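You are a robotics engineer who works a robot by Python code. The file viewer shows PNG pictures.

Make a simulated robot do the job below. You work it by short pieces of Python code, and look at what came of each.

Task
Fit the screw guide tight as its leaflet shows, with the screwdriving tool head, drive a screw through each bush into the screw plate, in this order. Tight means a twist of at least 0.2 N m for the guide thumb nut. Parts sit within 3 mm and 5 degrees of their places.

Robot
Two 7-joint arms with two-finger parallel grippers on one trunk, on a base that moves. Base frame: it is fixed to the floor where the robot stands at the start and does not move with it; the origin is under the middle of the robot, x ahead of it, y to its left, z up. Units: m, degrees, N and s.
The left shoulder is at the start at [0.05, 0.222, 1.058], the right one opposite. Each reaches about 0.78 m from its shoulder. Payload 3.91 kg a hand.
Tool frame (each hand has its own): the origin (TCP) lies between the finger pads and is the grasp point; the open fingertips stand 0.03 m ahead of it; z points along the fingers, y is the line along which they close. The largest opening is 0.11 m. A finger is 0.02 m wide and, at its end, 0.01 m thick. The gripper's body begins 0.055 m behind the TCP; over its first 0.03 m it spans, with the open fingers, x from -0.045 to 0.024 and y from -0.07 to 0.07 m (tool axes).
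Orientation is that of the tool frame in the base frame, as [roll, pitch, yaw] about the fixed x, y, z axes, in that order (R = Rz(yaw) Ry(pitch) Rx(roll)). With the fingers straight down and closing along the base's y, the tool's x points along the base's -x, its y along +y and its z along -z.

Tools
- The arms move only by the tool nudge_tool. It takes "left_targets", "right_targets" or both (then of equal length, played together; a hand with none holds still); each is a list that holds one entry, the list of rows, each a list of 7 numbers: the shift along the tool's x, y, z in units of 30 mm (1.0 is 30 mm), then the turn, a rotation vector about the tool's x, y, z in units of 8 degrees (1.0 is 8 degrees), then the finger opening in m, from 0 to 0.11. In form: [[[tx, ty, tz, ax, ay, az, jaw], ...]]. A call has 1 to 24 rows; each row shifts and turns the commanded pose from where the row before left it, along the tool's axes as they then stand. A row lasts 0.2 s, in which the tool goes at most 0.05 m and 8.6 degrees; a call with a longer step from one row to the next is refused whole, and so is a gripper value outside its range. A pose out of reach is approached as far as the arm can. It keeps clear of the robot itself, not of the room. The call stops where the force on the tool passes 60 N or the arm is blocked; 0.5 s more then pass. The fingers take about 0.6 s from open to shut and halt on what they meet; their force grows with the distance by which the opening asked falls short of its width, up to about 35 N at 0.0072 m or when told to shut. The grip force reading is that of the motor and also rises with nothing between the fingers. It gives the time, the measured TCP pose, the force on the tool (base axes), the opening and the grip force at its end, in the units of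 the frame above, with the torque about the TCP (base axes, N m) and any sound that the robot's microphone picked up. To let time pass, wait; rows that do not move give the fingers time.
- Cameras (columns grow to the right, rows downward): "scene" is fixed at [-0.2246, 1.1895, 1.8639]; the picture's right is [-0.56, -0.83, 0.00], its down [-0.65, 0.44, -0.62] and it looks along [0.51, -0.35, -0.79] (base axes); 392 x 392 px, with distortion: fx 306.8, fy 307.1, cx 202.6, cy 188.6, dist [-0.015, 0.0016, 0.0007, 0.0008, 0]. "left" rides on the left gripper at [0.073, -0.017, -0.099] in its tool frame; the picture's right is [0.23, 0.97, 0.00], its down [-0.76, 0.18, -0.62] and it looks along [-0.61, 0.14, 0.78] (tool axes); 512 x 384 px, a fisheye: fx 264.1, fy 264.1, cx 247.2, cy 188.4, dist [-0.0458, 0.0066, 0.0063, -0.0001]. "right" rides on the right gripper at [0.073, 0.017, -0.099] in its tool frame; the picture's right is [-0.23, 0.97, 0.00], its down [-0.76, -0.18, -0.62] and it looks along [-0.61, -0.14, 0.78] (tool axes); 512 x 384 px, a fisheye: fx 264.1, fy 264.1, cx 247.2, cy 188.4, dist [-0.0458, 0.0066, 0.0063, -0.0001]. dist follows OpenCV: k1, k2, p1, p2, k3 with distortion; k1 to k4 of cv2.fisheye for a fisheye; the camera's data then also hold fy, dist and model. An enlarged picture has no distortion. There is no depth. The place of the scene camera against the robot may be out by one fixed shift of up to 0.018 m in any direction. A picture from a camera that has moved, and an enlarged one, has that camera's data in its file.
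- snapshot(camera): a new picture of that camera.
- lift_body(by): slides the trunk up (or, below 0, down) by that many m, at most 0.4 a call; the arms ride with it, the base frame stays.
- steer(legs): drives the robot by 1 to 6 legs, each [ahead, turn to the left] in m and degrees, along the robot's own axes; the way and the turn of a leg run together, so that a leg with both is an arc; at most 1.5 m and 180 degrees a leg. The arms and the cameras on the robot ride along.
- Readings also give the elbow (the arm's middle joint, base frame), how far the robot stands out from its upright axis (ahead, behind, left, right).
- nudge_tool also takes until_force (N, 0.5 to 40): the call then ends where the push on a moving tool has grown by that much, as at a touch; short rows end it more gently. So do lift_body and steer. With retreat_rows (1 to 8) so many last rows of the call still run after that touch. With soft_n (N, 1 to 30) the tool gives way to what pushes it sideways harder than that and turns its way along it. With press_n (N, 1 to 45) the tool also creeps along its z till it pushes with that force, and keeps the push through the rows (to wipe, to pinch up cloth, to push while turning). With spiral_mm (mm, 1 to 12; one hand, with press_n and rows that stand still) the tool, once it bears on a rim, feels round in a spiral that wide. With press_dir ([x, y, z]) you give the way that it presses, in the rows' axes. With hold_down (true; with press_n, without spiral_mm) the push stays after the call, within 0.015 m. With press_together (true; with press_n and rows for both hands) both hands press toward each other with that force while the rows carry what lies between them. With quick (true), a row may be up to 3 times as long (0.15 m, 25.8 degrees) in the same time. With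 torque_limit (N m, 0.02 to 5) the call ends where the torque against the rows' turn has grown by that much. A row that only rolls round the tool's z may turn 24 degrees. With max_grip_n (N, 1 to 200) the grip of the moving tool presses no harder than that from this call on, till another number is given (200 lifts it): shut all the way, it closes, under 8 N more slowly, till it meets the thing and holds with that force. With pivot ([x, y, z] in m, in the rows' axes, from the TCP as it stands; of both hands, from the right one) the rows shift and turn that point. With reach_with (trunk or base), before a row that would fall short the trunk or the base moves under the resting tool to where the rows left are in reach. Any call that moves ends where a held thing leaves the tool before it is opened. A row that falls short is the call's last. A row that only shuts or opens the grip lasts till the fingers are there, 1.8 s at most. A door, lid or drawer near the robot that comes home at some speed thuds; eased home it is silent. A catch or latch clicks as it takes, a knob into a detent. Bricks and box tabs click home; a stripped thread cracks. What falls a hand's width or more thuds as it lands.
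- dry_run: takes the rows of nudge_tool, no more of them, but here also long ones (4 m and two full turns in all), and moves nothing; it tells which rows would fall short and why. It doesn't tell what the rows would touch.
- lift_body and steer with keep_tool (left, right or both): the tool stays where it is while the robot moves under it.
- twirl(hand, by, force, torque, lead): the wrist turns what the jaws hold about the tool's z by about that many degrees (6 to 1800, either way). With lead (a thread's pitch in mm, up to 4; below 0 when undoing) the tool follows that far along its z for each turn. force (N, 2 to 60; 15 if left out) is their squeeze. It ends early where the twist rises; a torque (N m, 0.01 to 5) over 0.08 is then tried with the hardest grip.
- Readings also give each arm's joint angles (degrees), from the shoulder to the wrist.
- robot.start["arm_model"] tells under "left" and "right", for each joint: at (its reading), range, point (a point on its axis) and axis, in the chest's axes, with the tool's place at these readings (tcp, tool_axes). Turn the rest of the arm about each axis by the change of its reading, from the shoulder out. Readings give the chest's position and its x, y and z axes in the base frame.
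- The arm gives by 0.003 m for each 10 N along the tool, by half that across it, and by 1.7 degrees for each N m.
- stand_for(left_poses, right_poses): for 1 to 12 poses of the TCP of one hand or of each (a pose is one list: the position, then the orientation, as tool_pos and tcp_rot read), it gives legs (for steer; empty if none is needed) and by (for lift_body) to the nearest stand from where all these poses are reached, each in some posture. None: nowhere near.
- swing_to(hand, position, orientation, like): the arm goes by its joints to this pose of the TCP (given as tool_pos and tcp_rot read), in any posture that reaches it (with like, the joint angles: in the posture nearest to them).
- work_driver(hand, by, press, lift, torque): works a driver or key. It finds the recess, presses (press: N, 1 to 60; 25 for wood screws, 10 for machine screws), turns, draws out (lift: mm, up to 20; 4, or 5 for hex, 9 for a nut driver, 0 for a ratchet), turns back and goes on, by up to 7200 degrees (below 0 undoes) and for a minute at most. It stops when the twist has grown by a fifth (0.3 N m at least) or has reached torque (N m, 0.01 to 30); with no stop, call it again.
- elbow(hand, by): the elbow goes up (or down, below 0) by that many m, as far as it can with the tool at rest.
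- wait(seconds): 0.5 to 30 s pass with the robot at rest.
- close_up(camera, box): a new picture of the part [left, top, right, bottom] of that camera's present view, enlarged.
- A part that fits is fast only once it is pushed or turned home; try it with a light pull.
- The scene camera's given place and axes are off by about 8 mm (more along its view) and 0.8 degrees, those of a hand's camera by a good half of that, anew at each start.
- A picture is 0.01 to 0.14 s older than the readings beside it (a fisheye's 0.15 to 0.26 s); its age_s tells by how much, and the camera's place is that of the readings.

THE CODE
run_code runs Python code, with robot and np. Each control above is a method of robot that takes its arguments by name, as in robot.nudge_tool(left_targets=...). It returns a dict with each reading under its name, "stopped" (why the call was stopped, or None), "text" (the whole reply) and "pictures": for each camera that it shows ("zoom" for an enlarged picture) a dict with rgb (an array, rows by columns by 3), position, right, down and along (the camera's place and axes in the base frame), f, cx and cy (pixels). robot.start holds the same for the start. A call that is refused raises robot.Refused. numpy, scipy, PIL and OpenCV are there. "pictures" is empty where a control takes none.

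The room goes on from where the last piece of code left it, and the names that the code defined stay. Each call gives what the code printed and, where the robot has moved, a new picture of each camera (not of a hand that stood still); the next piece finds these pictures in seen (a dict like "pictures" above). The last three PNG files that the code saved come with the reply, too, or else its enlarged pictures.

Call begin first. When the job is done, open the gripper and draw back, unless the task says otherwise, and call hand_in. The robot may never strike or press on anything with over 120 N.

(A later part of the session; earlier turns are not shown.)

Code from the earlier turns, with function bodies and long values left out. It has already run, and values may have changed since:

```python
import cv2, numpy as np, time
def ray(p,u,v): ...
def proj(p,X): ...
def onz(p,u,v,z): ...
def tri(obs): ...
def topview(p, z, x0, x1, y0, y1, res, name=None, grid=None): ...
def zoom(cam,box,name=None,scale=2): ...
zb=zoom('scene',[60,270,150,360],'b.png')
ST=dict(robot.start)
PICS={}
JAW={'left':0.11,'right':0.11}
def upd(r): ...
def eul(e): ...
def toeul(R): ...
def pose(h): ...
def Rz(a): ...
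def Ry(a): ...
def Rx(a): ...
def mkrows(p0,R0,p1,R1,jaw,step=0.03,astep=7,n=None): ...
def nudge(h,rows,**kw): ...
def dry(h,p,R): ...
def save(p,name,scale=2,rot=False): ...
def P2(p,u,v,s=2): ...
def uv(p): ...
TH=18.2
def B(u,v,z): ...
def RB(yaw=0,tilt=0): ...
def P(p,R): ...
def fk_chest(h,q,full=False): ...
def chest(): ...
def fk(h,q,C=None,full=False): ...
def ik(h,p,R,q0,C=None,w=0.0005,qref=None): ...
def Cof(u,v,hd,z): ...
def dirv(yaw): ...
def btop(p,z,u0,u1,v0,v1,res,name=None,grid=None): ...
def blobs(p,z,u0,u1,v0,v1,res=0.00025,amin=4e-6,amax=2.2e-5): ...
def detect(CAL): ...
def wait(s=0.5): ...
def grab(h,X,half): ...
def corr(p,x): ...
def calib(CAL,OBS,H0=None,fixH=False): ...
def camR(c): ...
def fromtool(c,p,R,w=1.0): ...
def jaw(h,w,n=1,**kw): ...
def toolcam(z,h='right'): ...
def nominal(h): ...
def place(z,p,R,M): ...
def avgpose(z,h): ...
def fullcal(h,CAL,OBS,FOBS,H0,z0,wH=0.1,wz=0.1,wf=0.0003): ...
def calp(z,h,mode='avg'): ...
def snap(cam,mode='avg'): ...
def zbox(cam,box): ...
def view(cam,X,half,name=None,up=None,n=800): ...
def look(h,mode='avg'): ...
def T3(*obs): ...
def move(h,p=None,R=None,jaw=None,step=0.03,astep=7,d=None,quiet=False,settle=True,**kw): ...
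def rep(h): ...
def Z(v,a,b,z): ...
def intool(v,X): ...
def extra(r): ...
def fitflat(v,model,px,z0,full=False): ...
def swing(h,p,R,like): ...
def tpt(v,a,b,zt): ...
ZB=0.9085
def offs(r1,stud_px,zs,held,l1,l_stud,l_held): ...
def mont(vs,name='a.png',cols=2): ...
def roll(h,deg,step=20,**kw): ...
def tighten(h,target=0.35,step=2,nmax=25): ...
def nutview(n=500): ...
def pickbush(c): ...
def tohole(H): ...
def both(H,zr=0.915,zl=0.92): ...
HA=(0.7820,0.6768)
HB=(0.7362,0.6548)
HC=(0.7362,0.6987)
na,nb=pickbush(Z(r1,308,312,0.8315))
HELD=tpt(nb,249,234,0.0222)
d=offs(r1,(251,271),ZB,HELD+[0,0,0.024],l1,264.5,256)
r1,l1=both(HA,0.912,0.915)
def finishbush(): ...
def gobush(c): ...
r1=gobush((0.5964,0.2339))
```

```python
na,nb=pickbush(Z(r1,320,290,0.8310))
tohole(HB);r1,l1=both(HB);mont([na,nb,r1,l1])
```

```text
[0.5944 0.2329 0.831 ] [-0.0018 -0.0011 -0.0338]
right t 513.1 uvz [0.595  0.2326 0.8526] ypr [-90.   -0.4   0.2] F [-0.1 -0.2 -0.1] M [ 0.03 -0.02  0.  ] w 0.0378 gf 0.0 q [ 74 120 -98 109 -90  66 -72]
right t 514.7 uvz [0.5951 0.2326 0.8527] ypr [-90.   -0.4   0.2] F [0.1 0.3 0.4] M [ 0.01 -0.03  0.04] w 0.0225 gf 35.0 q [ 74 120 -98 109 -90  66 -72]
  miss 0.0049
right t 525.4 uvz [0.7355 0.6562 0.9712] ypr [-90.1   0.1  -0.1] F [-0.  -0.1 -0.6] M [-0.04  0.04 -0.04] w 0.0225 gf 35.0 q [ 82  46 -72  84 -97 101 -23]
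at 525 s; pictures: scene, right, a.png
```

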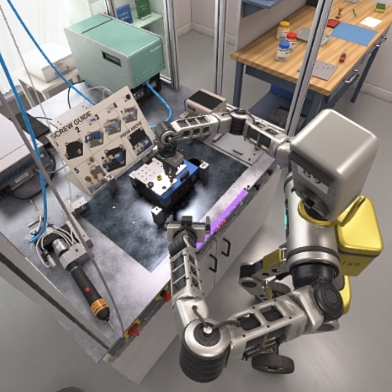

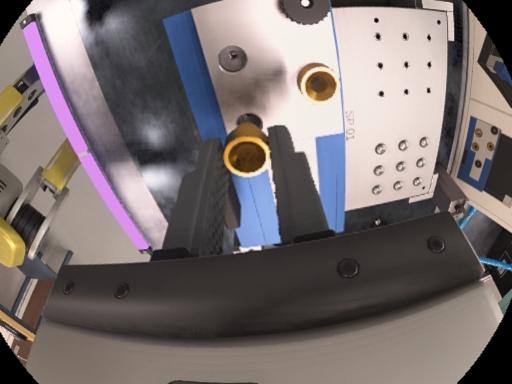

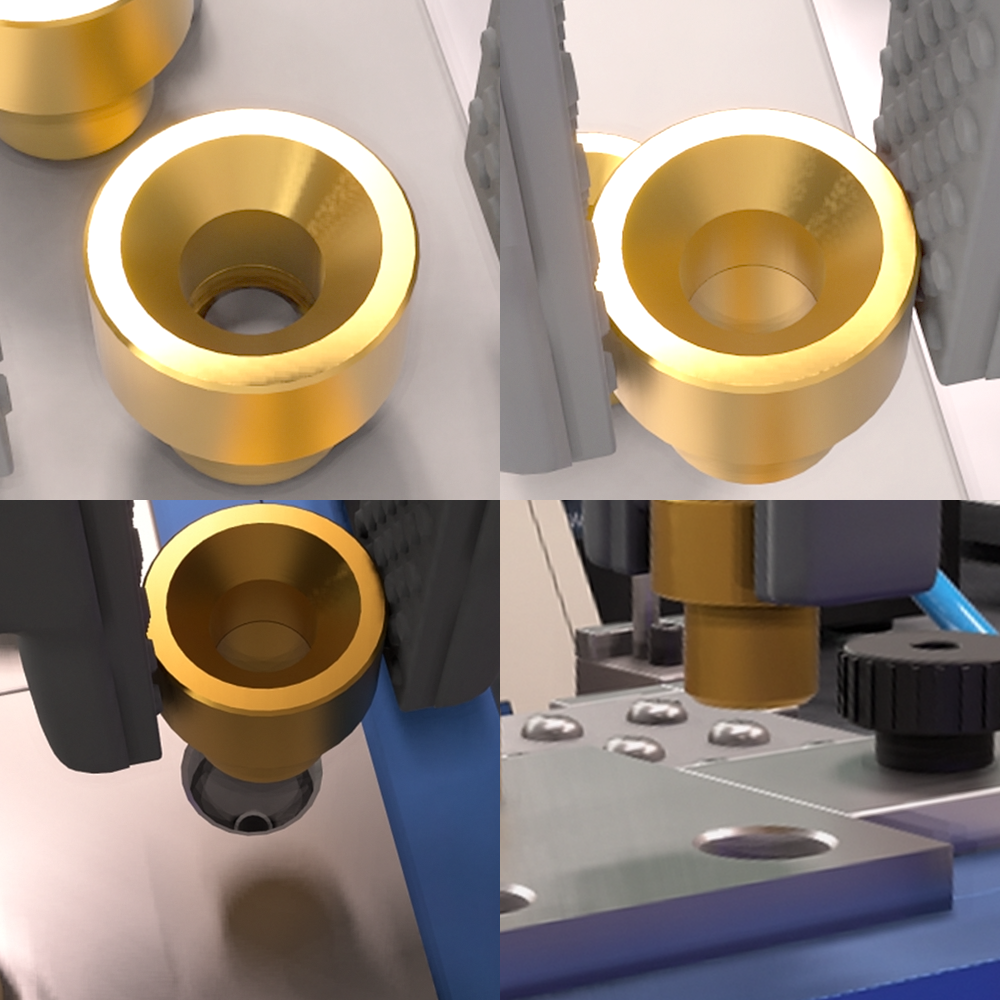

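```python
HELD=tpt(nb,253,245,0.0218);print(HELD)
d=offs(r1,(251,273),ZB,HELD+[0,0,0.024],l1,267,251)
move('right',d=[d[0],d[1],-0.0135],step=0.005,until_force=4)
r1,l1=both(HB,0.912,0.915);mont([r1,l1])
```

```text
[-0.0002 -0.0003  0.0218]
right cam only [ 0.001  -0.0011] both [ 0.0006 -0.0029]
right t 526.9 uvz [0.7361 0.6544 0.9569] ypr [-90.    0.1  -0.1] F [-0.4  0.1 -0.3] M [-0.   -0.01 -0.01] w 0.0225 gf 34.8 q [ 80  47 -73  84 -98  99 -24]
at 527 s; pictures: scene, right, a.png
```

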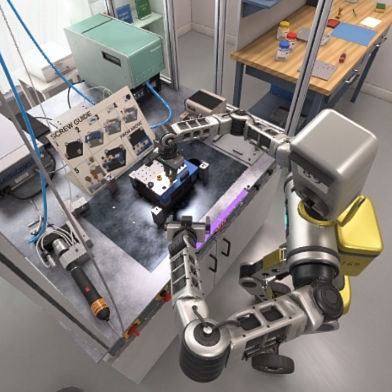

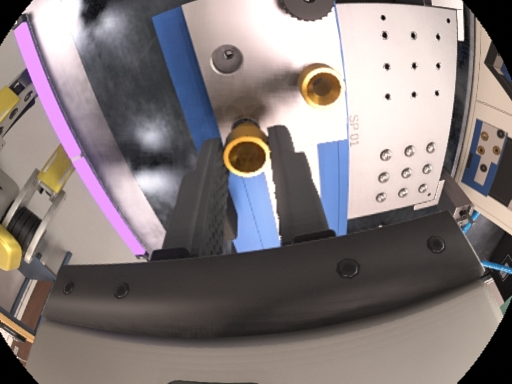

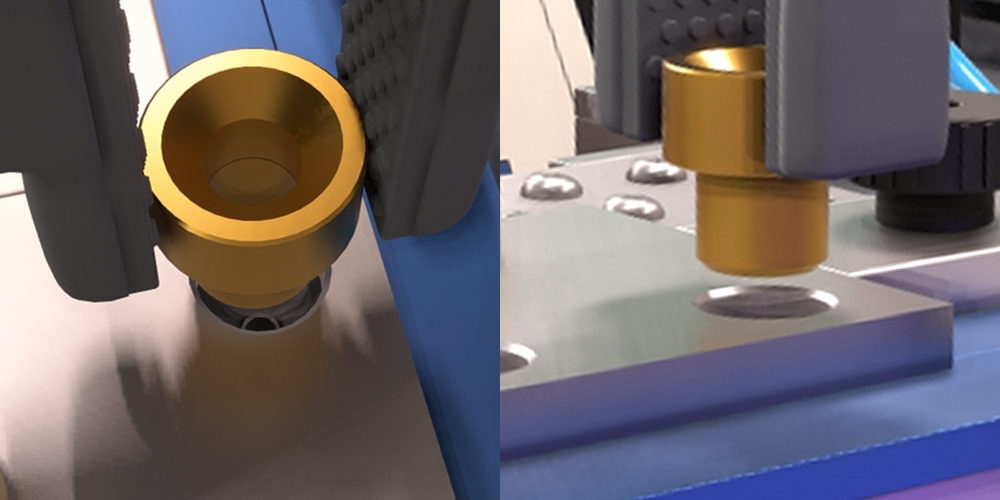

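```python
d=offs(r1,(260,276),ZB,HELD+[0,0,0.024],l1,267,262.5)
move('right',d=[d[0],d[1],0],quiet=True)
r=move('right',d=[0,0,-0.020],step=0.001,until_force=5)
r1,l1=both(HB,0.912,0.915);mont([r1,l1])
```

```text
right cam only [-0.0004  0.0026] both [-0.001   0.0001]
STOP stopped in row 21 (right hand): the force on the tool changed by as much as was asked; the commanded pose now lies on the row's line, as far along as the tool got ["stopped in row 21 (right hand): the force on the tool changed by as much as was asked; the commanded pose now lies on the row's line, as far along as the tool got"] F [0.4, -1.1, 0.2] pos [0.7361 0.6544 0.9399]
right t 533.0 uvz [0.7365 0.6545 0.9399] ypr [-90.1  -0.1  -0. ] F [-0.6 -0.4  0.4] M [-0.03  0.03  0.01] w 0.0225 gf 35.1 q [ 79  47 -74  84 -99  97 -24]
at 533 s; pictures: scene, right, a.png
```

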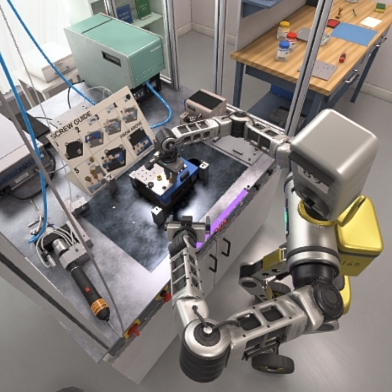

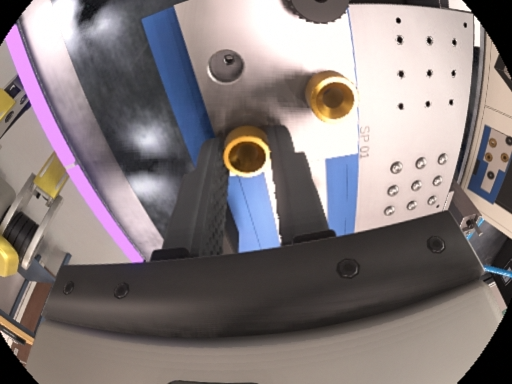

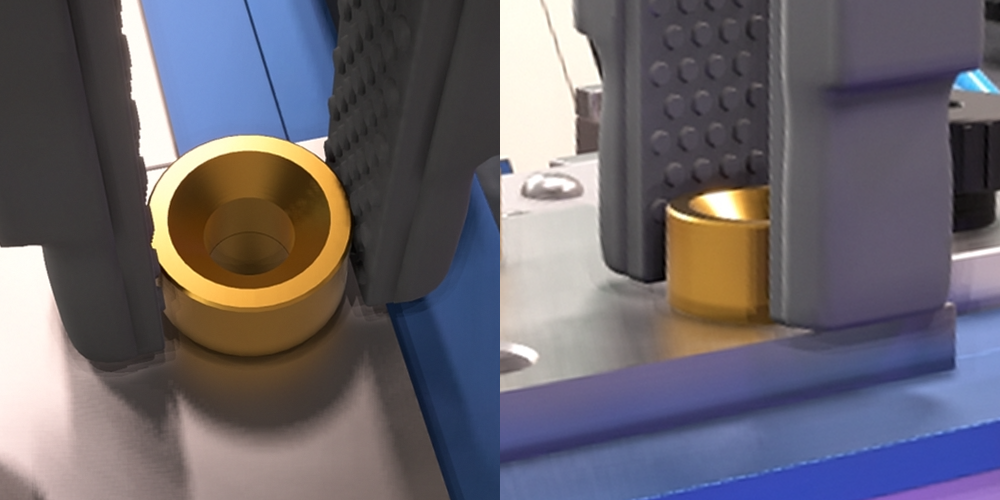

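```python
finishbush();r1=gobush((0.6055,0.1995))
```

```text
[]
right t 534.3 uvz [0.7363 0.6546 0.9398] ypr [-90.1   0.    0.2] F [-0.5 -2.3  8.7] M [-0.1   0.08  0.01] w 0.0225 gf 34.9 q [ 78  47 -74  85 -99  97 -24]
right t 544.0 uvz [0.6045 0.2004 0.8852] ypr [-89.7   0.   -0.1] F [-0.2 -0.  -0.3] M [0.01 0.03 0.03] w 0.0378 gf 0.1 q [ 76 121 -94 102 -86  72 -80]
at 544 s; pictures: scene, right, a.png
```

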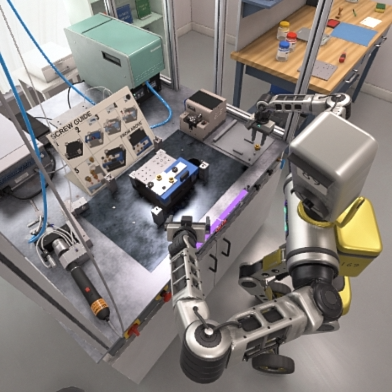

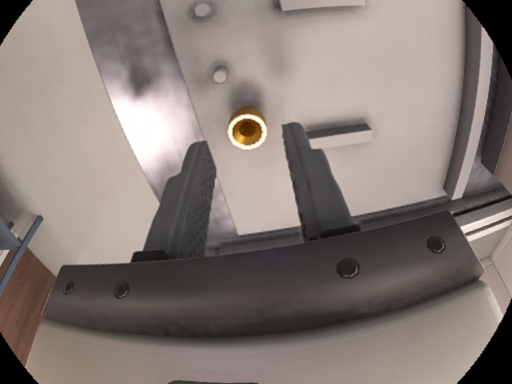

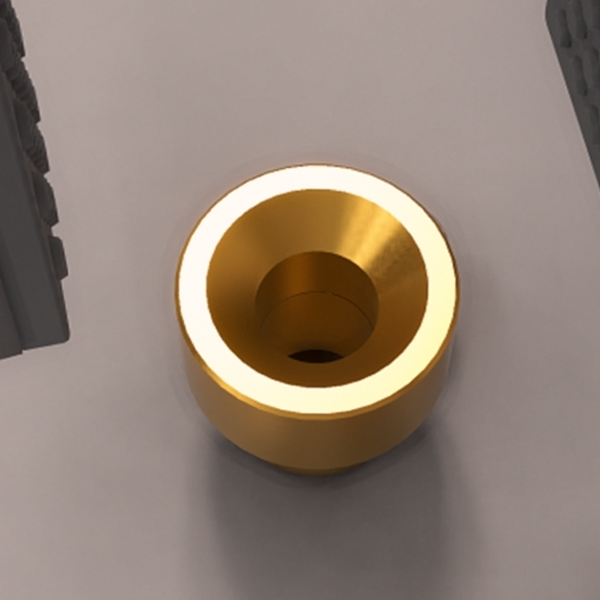

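```python
na,nb=pickbush(Z(r1,317,288,0.8310)+[0,0,0.001])
tohole(HC);r1,l1=both(HC);mont([na,nb,r1,l1])
```

```text
[0.6037 0.1983 0.832 ] [-0.0008 -0.0021 -0.0317]
right t 547.5 uvz [0.6041 0.1977 0.8518] ypr [-89.7   0.   -0.1] F [ 0.1 -0.1 -0.2] M [-0.02 -0.    0.01] w 0.0378 gf 0.1 q [  75  119 -100  101  -87   66  -80]
right t 548.9 uvz [0.6041 0.1977 0.8517] ypr [-89.7   0.   -0.1] F [ 0.1 -0.2 -0.1] M [ 0.03 -0.01  0.02] w 0.0227 gf 34.3 q [  76  119 -100  101  -87   66  -80]
right t 559.8 uvz [0.736  0.6978 0.9731] ypr [-90.   -0.2   0. ] F [ 0.3 -0.  -0.5] M [ 0.01 -0.   -0.04] w 0.0227 gf 34.7 q [ 84  39 -74  78 -97 101 -22]
at 560 s; pictures: scene, right, a.png
```

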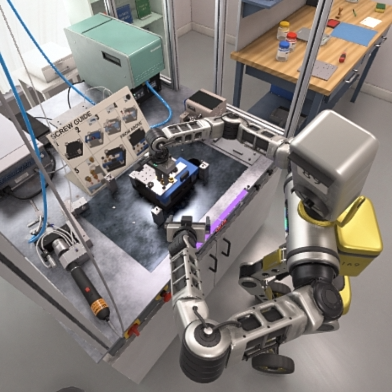

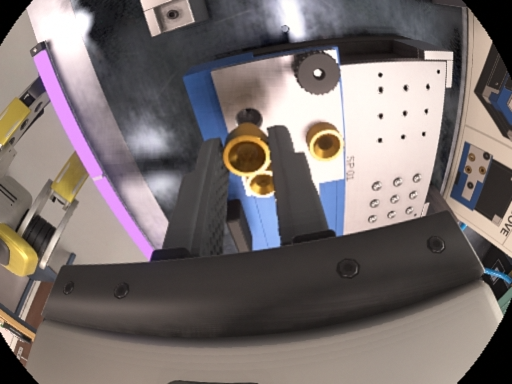

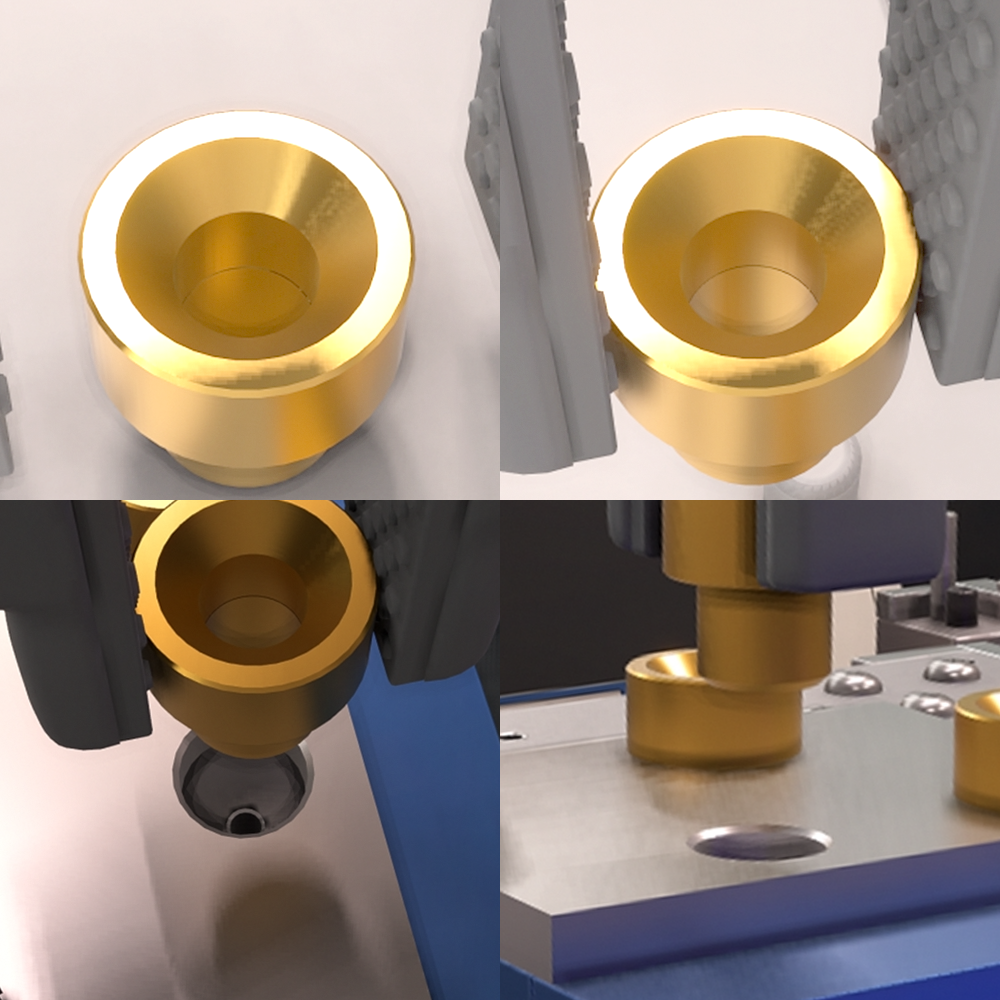

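```python
HELD=tpt(nb,254,247,0.0212);print(HELD)
d=offs(r1,(243,274),ZB,HELD+[0,0,0.024],l1,259.5,264.5)
move('right',d=[d[0],d[1],-0.0155],step=0.005,until_force=4)
r1,l1=both(HC,0.912,0.915);mont([r1,l1])
```

```text
[ 0.0003 -0.0003  0.0212]
right cam only [0.0013 0.0008] both [ 0.0011 -0.    ]
right t 561.5 uvz [0.7364 0.6977 0.9587] ypr [-90.   -0.2   0. ] F [ 0.4  0.3 -0. ] M [-0.01  0.01 -0.01] w 0.0227 gf 35.4 q [ 83  38 -75  78 -98  99 -22]
at 561 s; pictures: scene, right, a.png
```

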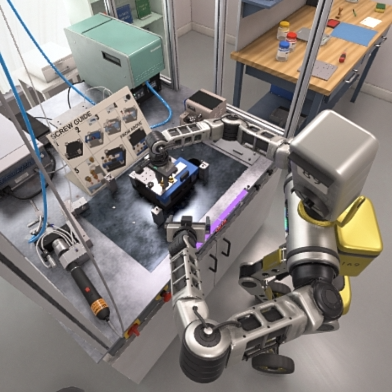

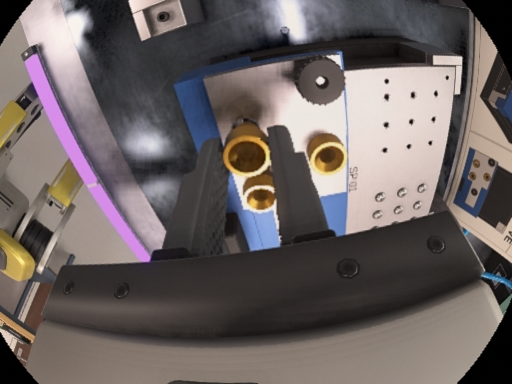

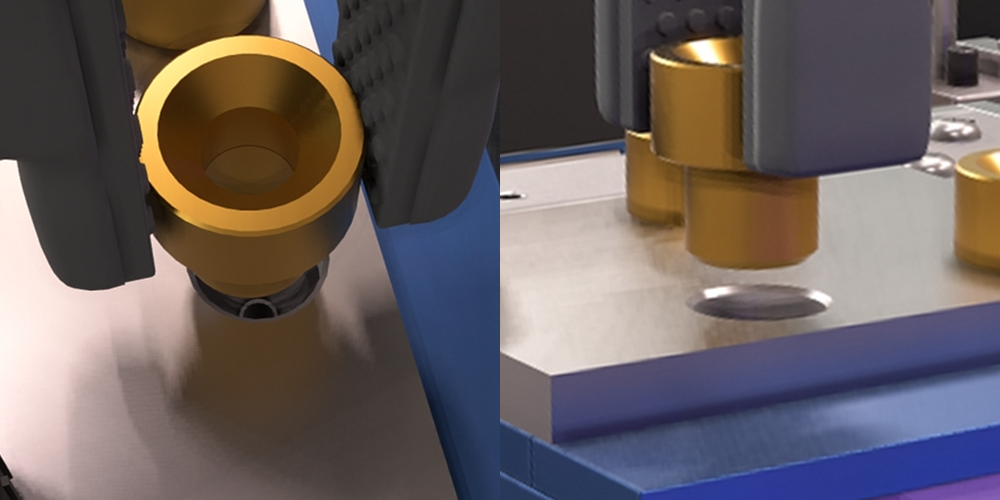

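```python
d=offs(r1,(257.5,263),ZB,HELD+[0,0,0.024],l1,259.5,252)
move('right',d=[d[0],d[1],0],quiet=True)
r=move('right',d=[0,0,-0.021],step=0.001,until_force=5)
r1,l1=both(HC,0.912,0.915);mont([r1,l1])
```

```text
right cam only [-0.0008  0.0011] both [-0.0012 -0.0003]
STOP stopped in row 11 (right hand): the force on the tool changed by as much as was asked; the commanded pose now lies on the row's line, as far along as the tool got ["stopped in row 11 (right hand): the force on the tool changed by as much as was asked; the commanded pose now lies on the row's line, as far along as the tool got"] F [-0.1, -0.2, -1.6] pos [0.7354 0.6981 0.9499]
right t 565.4 uvz [0.7356 0.6982 0.9501] ypr [-90.1   0.    0.2] F [-0.3 -0.1 -0.5] M [-0.03 -0.01 -0.04] w 0.0227 gf 34.9 q [ 82  39 -75  78 -98  98 -22]
at 565 s; pictures: scene, right, a.png
```

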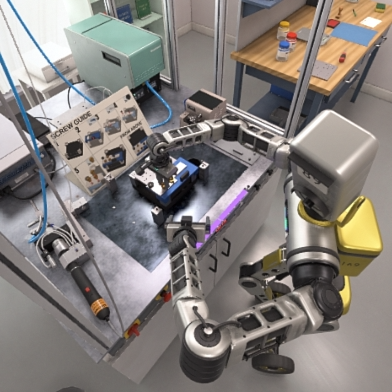

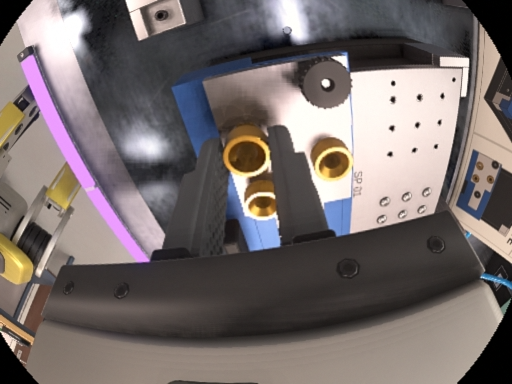

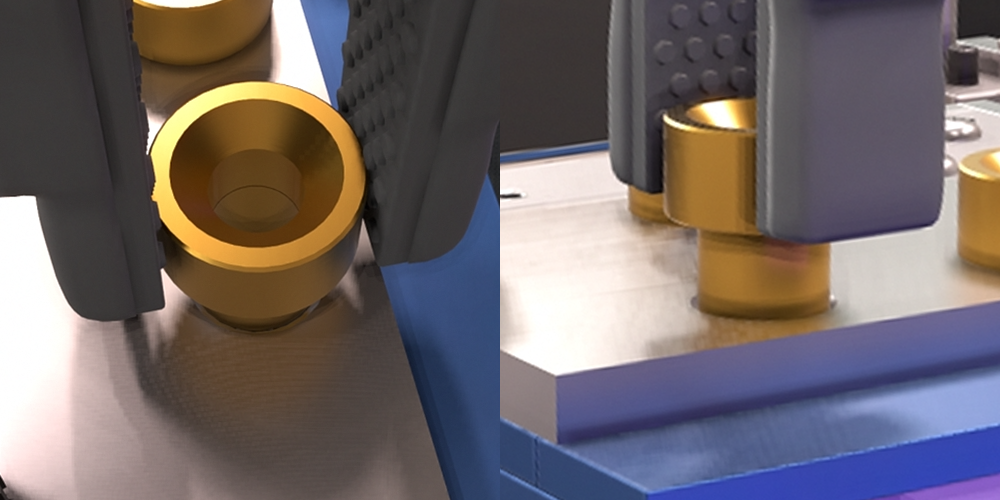

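```python
r=nudge('right',[[0,0,0,0,0,0,JAW['right']]]*10,press_n=8);print(extra(r));rep('right');wait();rep('right')
r1,l1=both(HC,0.912,0.915);mont([r1,l1])
```

```text
[]
right t 567.6 uvz [0.7353 0.6976 0.9394] ypr [-90.1   0.1   0.3] F [-0.2 -0.6  4.4] M [-0.06  0.11  0.  ] w 0.0227 gf 35.1 q [ 81  39 -75  78 -99  97 -22]
right t 568.1 uvz [0.7353 0.6976 0.9393] ypr [-90.1   0.1   0.3] F [-0.6 -0.9  7.7] M [-0.06  0.09 -0.03] w 0.0227 gf 35.3 q [ 81  39 -75  78 -99  97 -22]
at 568 s; pictures: scene, right, a.png
```

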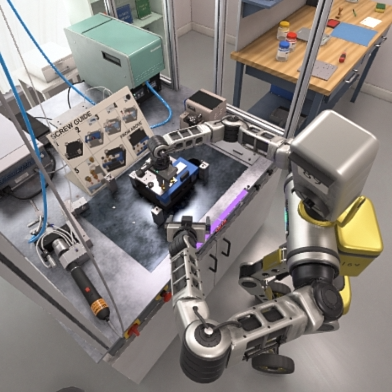

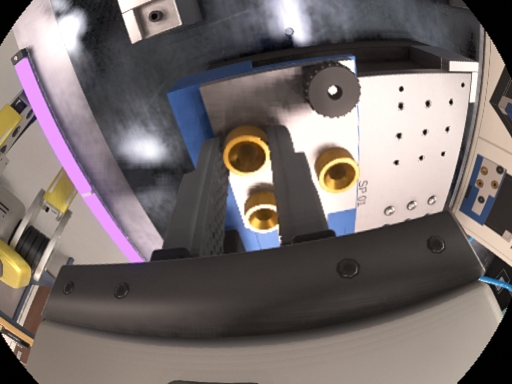

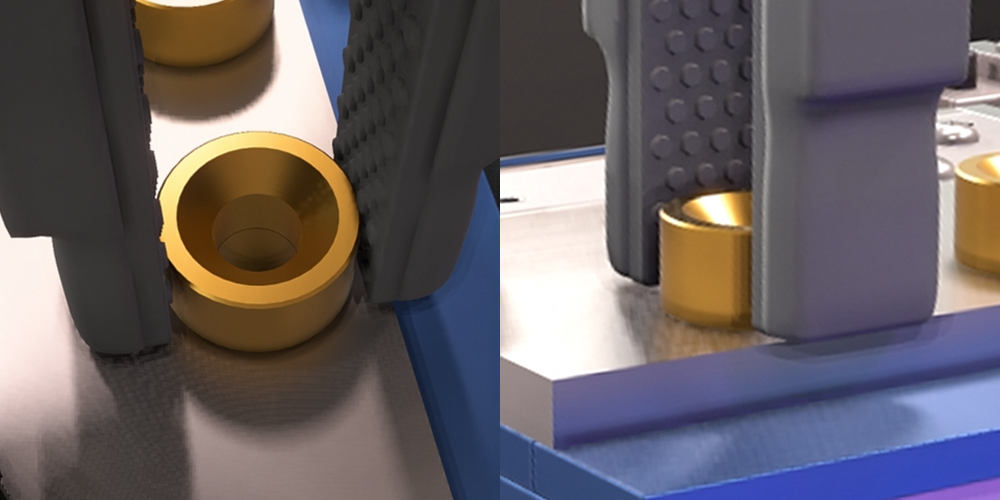

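```python
jaw('right',0.032);wait()
move('right',d=[0,0,0.06],step=0.012,quiet=True)
move('right',B(0.745,0.66,1.06),RB(-90,-20),jaw=0.11)
snap('right');print(uv(PICS['right']['position']))
r1=view('right',B(0.755,0.66,0.915),0.11,'a.png',n=1000,up=B(1,0,0))
snap('left');l1=view('left',B(0.74,0.66,0.90),0.11,'b.png',n=900)
```

```text
right t 573.1 uvz [0.7456 0.6598 1.0576] ypr [-90.2  19.8   0.1] F [-0.2  0.4  0.1] M [-0.02  0.01  0.02] w 0.1098 gf 0.1 q [ 85  52 -62  85 -86  96 -26]
[0.7604 0.6929 1.165 ]
at 573 s; pictures: scene, right, a.png, b.png
```

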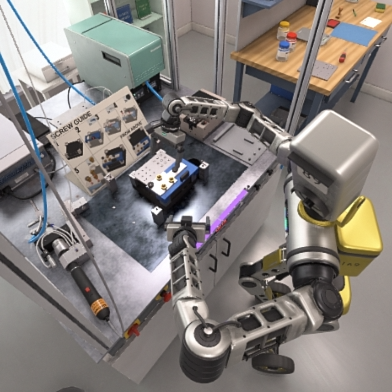

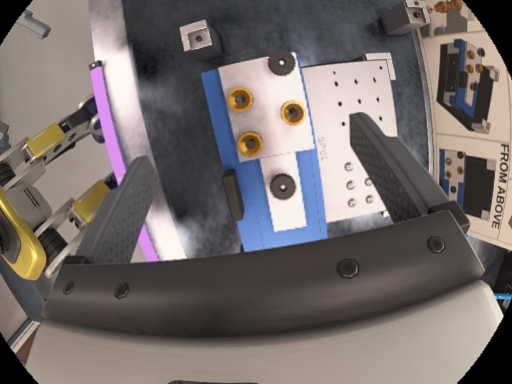

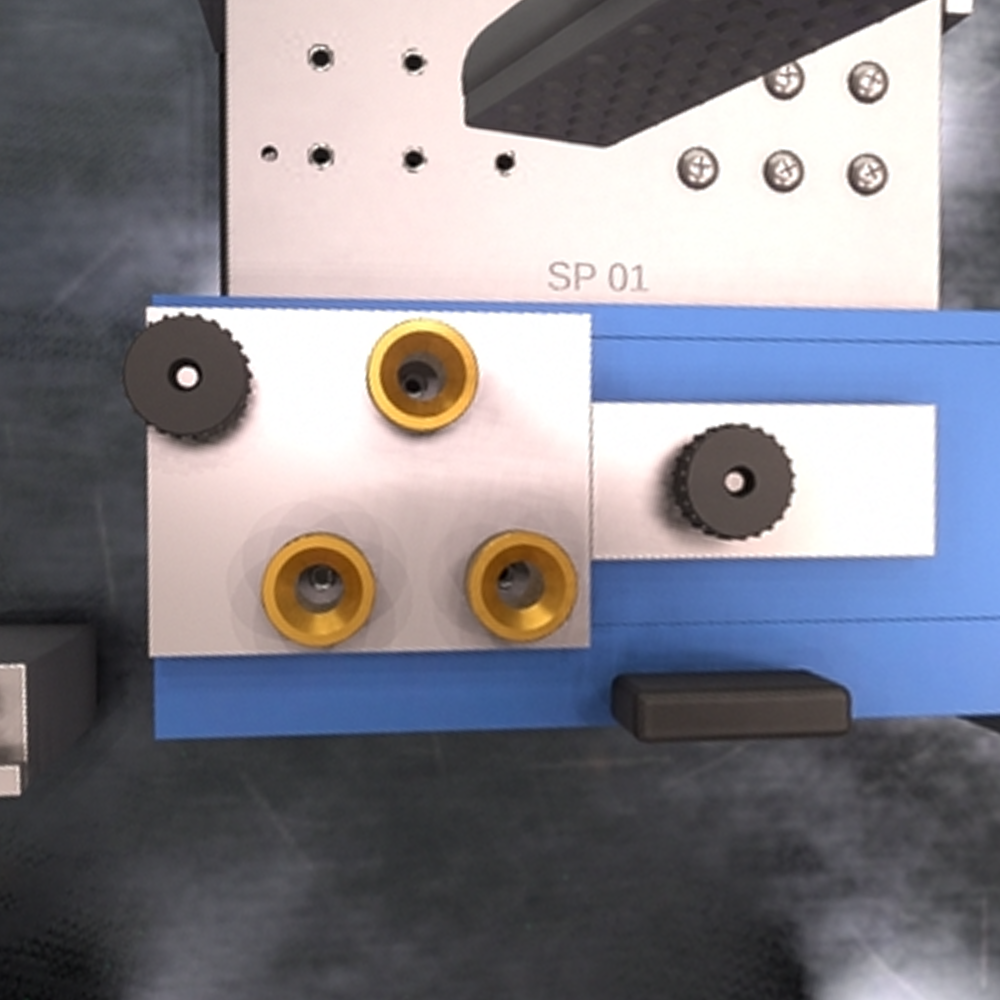

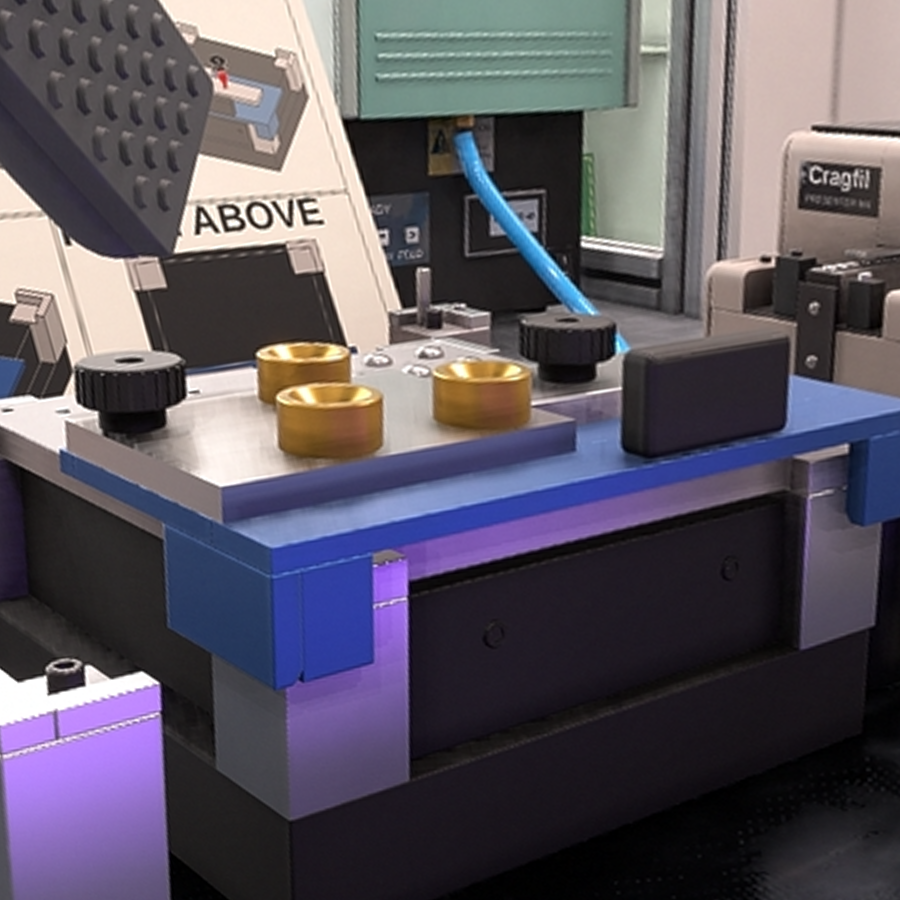

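```python
move('left',B(0.36,0.92,1.20),RB(0,15))
print(dry('right',B(0.80,0.80,1.08),RB(50,20)))
```

```text
left t 576.0 uvz [0.3584 0.9203 1.2002] ypr [  0.1 -15.1  -0.2] F [-0.4 -0.   0.2] M [0.   0.01 0.  ] w 0.11 gf 0.1 q [-14 137  58 117 138 -80  30]
every row is in reach
at 576 s; pictures: scene, left
```

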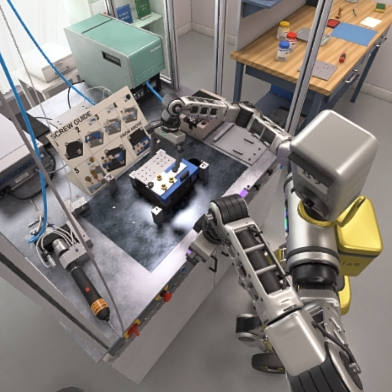

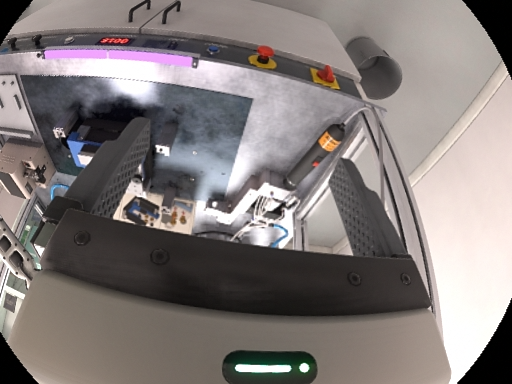

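```python
move('right',B(0.80,0.86,1.06),RB(55,22))
snap('right');h1=view('right',B(0.97,1.06,0.84),0.20,'a.png',n=1100)
snap('left');h0=view('left',B(0.92,1.06,0.84),0.17,'b.png',n=900)
```

```text
STOP None ['right hand out of reach, approached as far as the arm can: row 22 (row 22: joint 7 at its end (1 is at the shoulder); short by 0.008 m and 5.0 degrees)'] F [-0.1, 0.3, -0.8] pos [0.7979 0.8539 1.0622]
right t 581.2 uvz [0.7977 0.8541 1.062 ] ypr [ 50.2 -21.3   2. ] F [-0.2  0.1 -0.2] M [-0.01 -0.03 -0.01] w 0.1098 gf 0.1 q [  99   13  -82   40  -93   82 -173]
  miss 0.0067
at 581 s; pictures: scene, right, a.png, b.png
```

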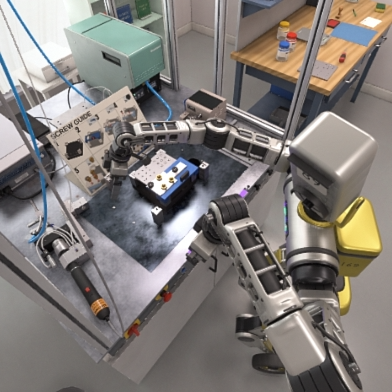

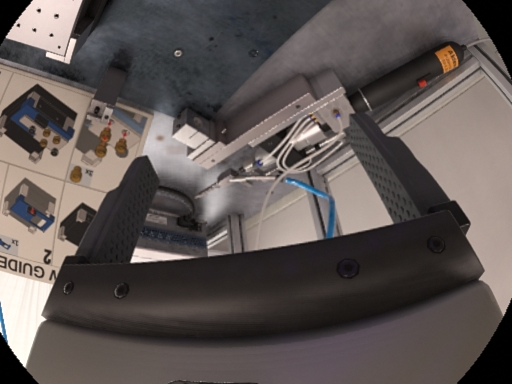

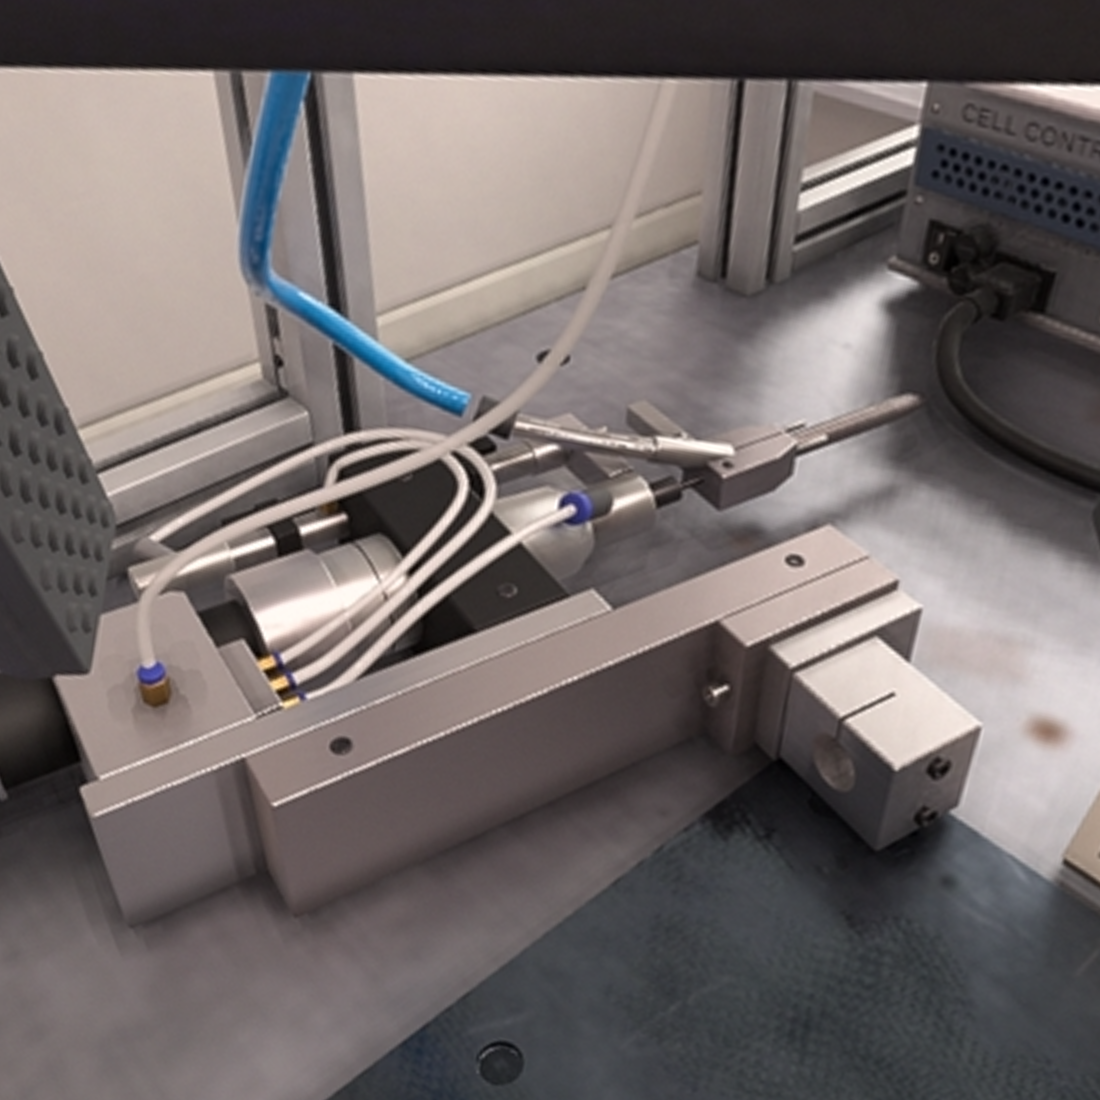

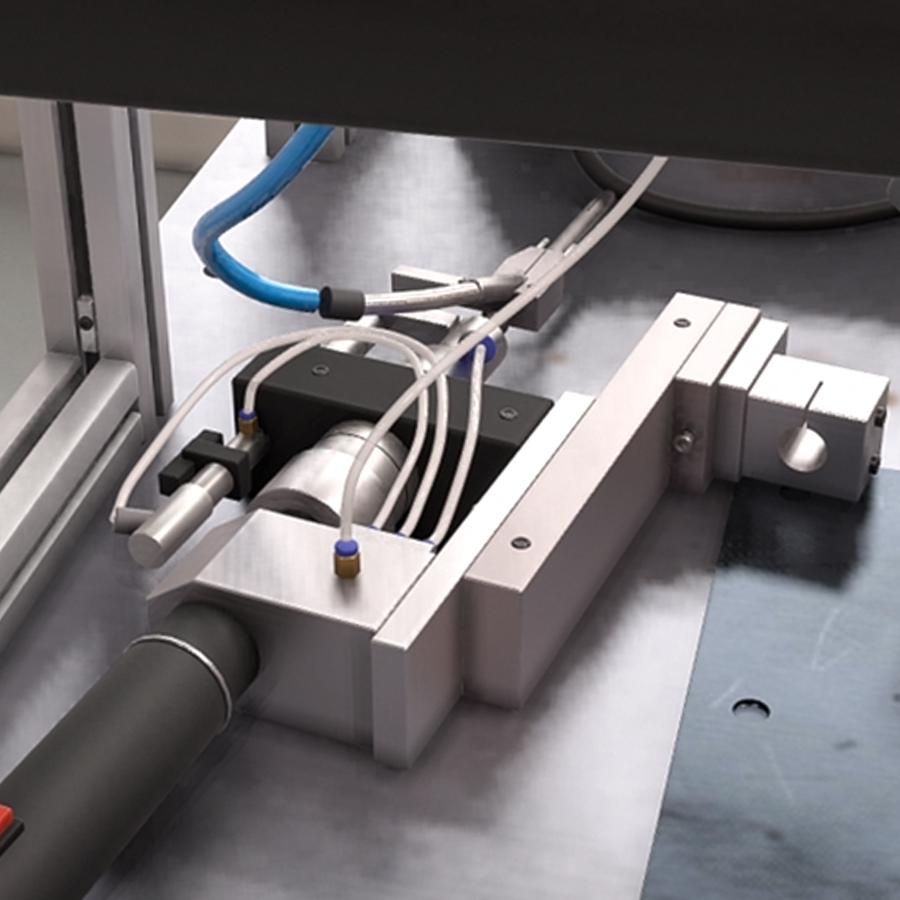

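```python
print(T3((h1,918,399),(h0,608,195)))
h2=view('right',B(1.125,1.055,0.835),0.075,'a.png',n=900)
snap('scene');h3=view('scene',B(1.125,1.055,0.835),0.09,'b.png',n=700)
h4=view('right',B(0.65,1.16,0.83),0.16,'c.png',n=800)
```

```text
(array([1.1771, 1.044 , 0.8269]), [1.0, 1.0])
at 581 s; pictures: a.png, b.png, c.png
```

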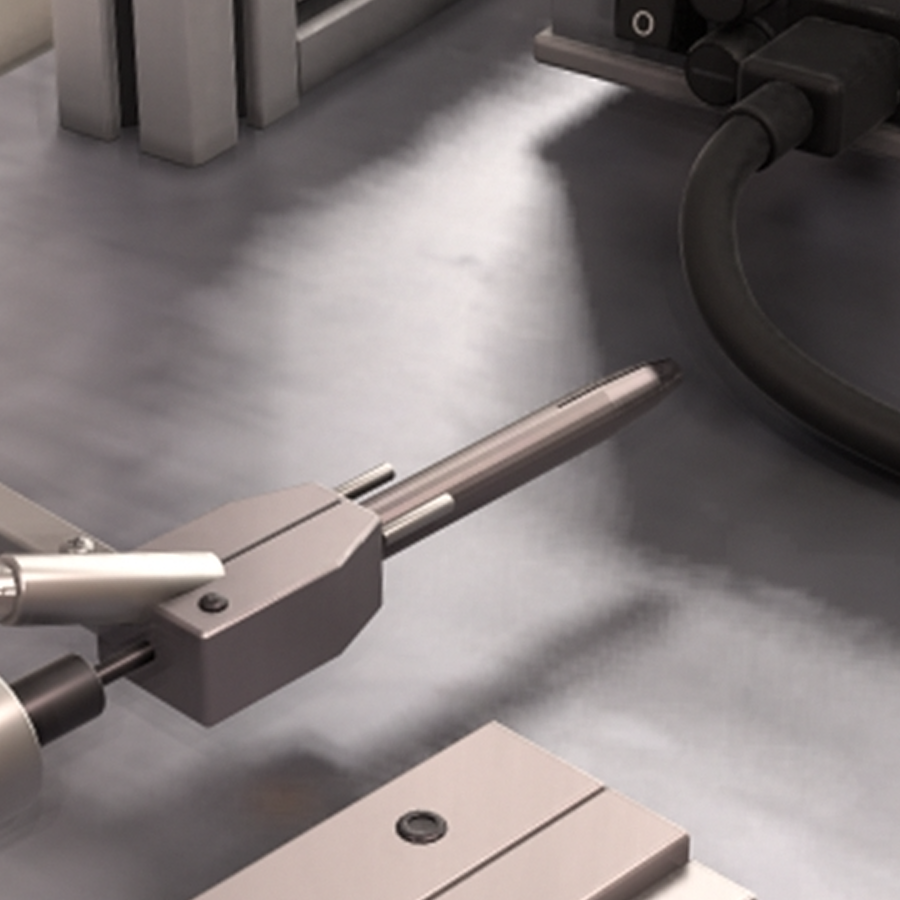

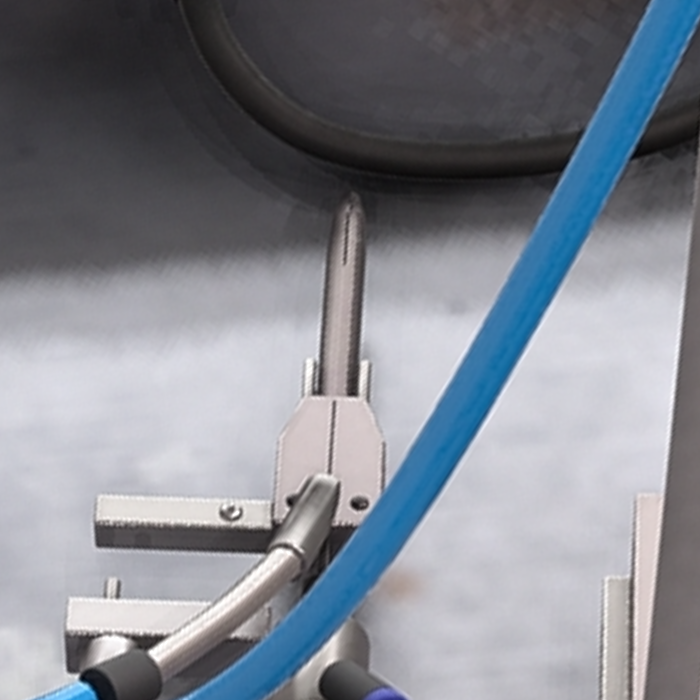

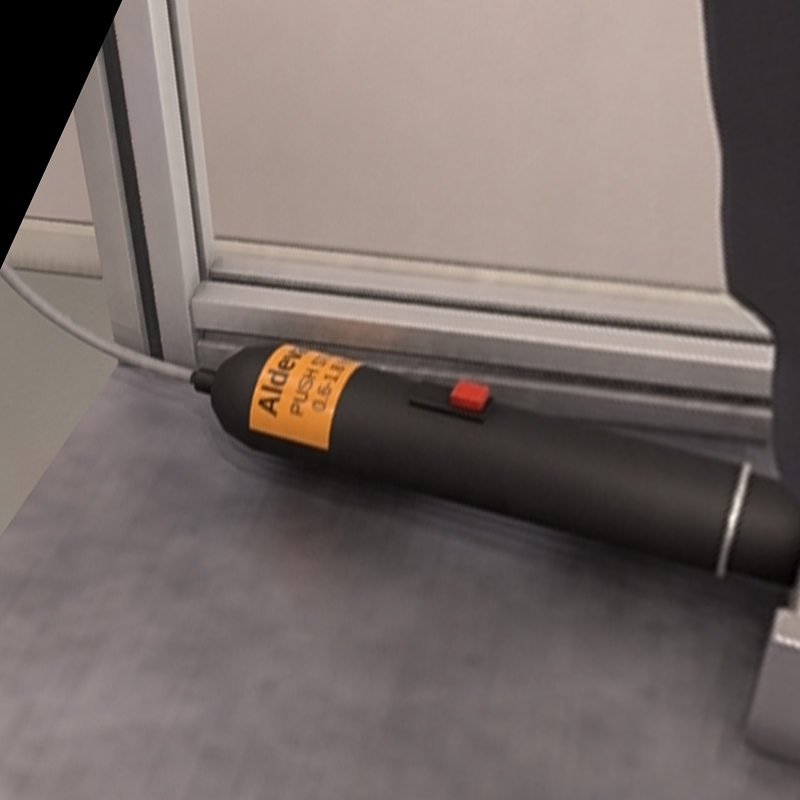

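```python
G={}
for n,a,b in [('bar_ro',(273,805),(523,590)),('bar_ri',(245,757),(463,576)),('bar_fo',(870,556),(726,303)),('bar_fi',(830,525),(678,292)),
('pl_ro',(93,816),(406,645)),('pl_ri',(80,787),(373,637)),('pl_fo',(612,609),(592,397)),('pl_fi',(594,589),(562,392)),('pl_bot',(130,925),(405,768)),
('s1',(341,745),(521,543)),('s2',(794,560),(682,323)),('fit',(152,668),(347,546)),('blk_f',(981,725),(890,377)),('blk_r',(886,765),(867,424)),('bs',(507,590),(508,413)),
('cl_rl',(55,676),(193,581)),('cl_fl',(180,590),(257,510)),('cyl_end',(133,578),(147,548)),('tip',(918,399),(608,195)),('vac',(572,507),(482,349)),('hose',(470,405),(328,300))]:
    G[n],e=T3((h1,*a),(h0,*b))
ax=G['s2']-G['s1'];ang=np.degrees(np.arctan2(ax[1],ax[0]));print(ang)
for n in G:
    q=Rz(-ang)@(G[n]-G['tip']);print(n,G[n],'along %.3f left %.3f'%(q[0],q[1]))
print(T3((h4,470,388),P2(zb,243,170)),T3((h4,196,377),P2(zb,420,437)))
```

```text
-11.004680821533238
bar_ro [0.8257 1.0126 0.8514] along -0.339 left -0.098
bar_ri [0.8296 1.034  0.8507] along -0.339 left -0.076
bar_fo [1.0401 0.9718 0.8508] along -0.121 left -0.097
bar_fi [1.0438 0.9922 0.8513] along -0.121 left -0.076
pl_ro [0.7871 1.0427 0.8514] along -0.382 left -0.076
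pl_ri [0.7889 1.0544 0.8515] along -0.383 left -0.064
pl_fo [0.9553 1.0123 0.8496] along -0.212 left -0.073
pl_fi [0.9589 1.0248 0.8482] along -0.210 left -0.060
pl_bot [0.7875 1.0442 0.7993] along -0.382 left -0.074
s1 [0.8525 1.0189 0.8512] along -0.314 left -0.087
s2 [1.0173 0.9869 0.852 ] along -0.146 left -0.087
fit [0.8229 1.0728 0.8619] along -0.353 left -0.039
blk_f [1.0035 0.9022 0.8461] along -0.143 left -0.172
blk_r [0.9664 0.9094 0.8474] along -0.181 left -0.172
bs [0.934  1.0409 0.8514] along -0.238 left -0.049
cl_rl [0.8091 1.1209 0.842 ] along -0.376 left 0.005
cl_fl [0.8527 1.1145 0.85  ] along -0.332 left 0.007
cyl_end [0.8529 1.1582 0.8273] along -0.340 left 0.050
tip [1.1771 1.044  0.8269] along 0.000 left 0.000
vac [0.9831 1.0623 0.8496] along -0.194 left -0.019
hose [0.9882 1.1274 0.8611] along -0.201 left 0.046
(array([0.6822, 1.1453, 0.8529]), [2.3, 2.3]) (array([0.564 , 1.1681, 0.8242]), [3.4, 3.4])
at 581 s; pictures: none, as the robot has not moved
```

```python
move('right',B(0.72,0.70,1.15),RB(-20,15))
move('right',B(0.52,0.58,1.20),RB(0,20))
r=upd(robot.steer(legs=[[0,-120.2],[-0.25,0],[0,55]]))
print(r['stopped'],extra(r),uv([*ST['robot x, y, heading'][:2],0]),ST['robot x, y, heading'][2]-TH,ST['stands out'])
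wait();rep('left');rep('right')
```

```text
right t 584.4 uvz [0.7178 0.7003 1.147 ] ypr [-20.  -15.4   0. ] F [0.2 0.1 0. ] M [ 0.    0.   -0.03] w 0.1098 gf 0.1 q [117  34 -94  79 -86 106 -88]
right t 586.9 uvz [0.5227 0.5805 1.199 ] ypr [  0.  -20.   -0.1] F [ 0.  -0.2  0.1] M [-0.01 -0.06  0.  ] w 0.1098 gf 0.0 q [150  56 -97 125 -58 109 -81]
None [] [0.1715 0.885  0.    ] -38.9 [0.361, 0.293, 0.484, 0.518]
left t 596.8 uvz [0.5088 0.8005 1.2008] ypr [-69.  -15.1  -0.3] F [ 0. -0. -0.] M [0.01 0.02 0.02] w 0.11 gf 0.1 q [-14 137  58 117 138 -80  30]
right t 596.8 uvz [0.2508 0.5269 1.1991] ypr [-69.1 -20.    0.1] F [-0.2  0.1 -0.3] M [ 0.   -0.03  0.02] w 0.1098 gf 0.1 q [149  56 -96 125 -58 109 -81]
at 597 s; pictures: scene, right, left
```

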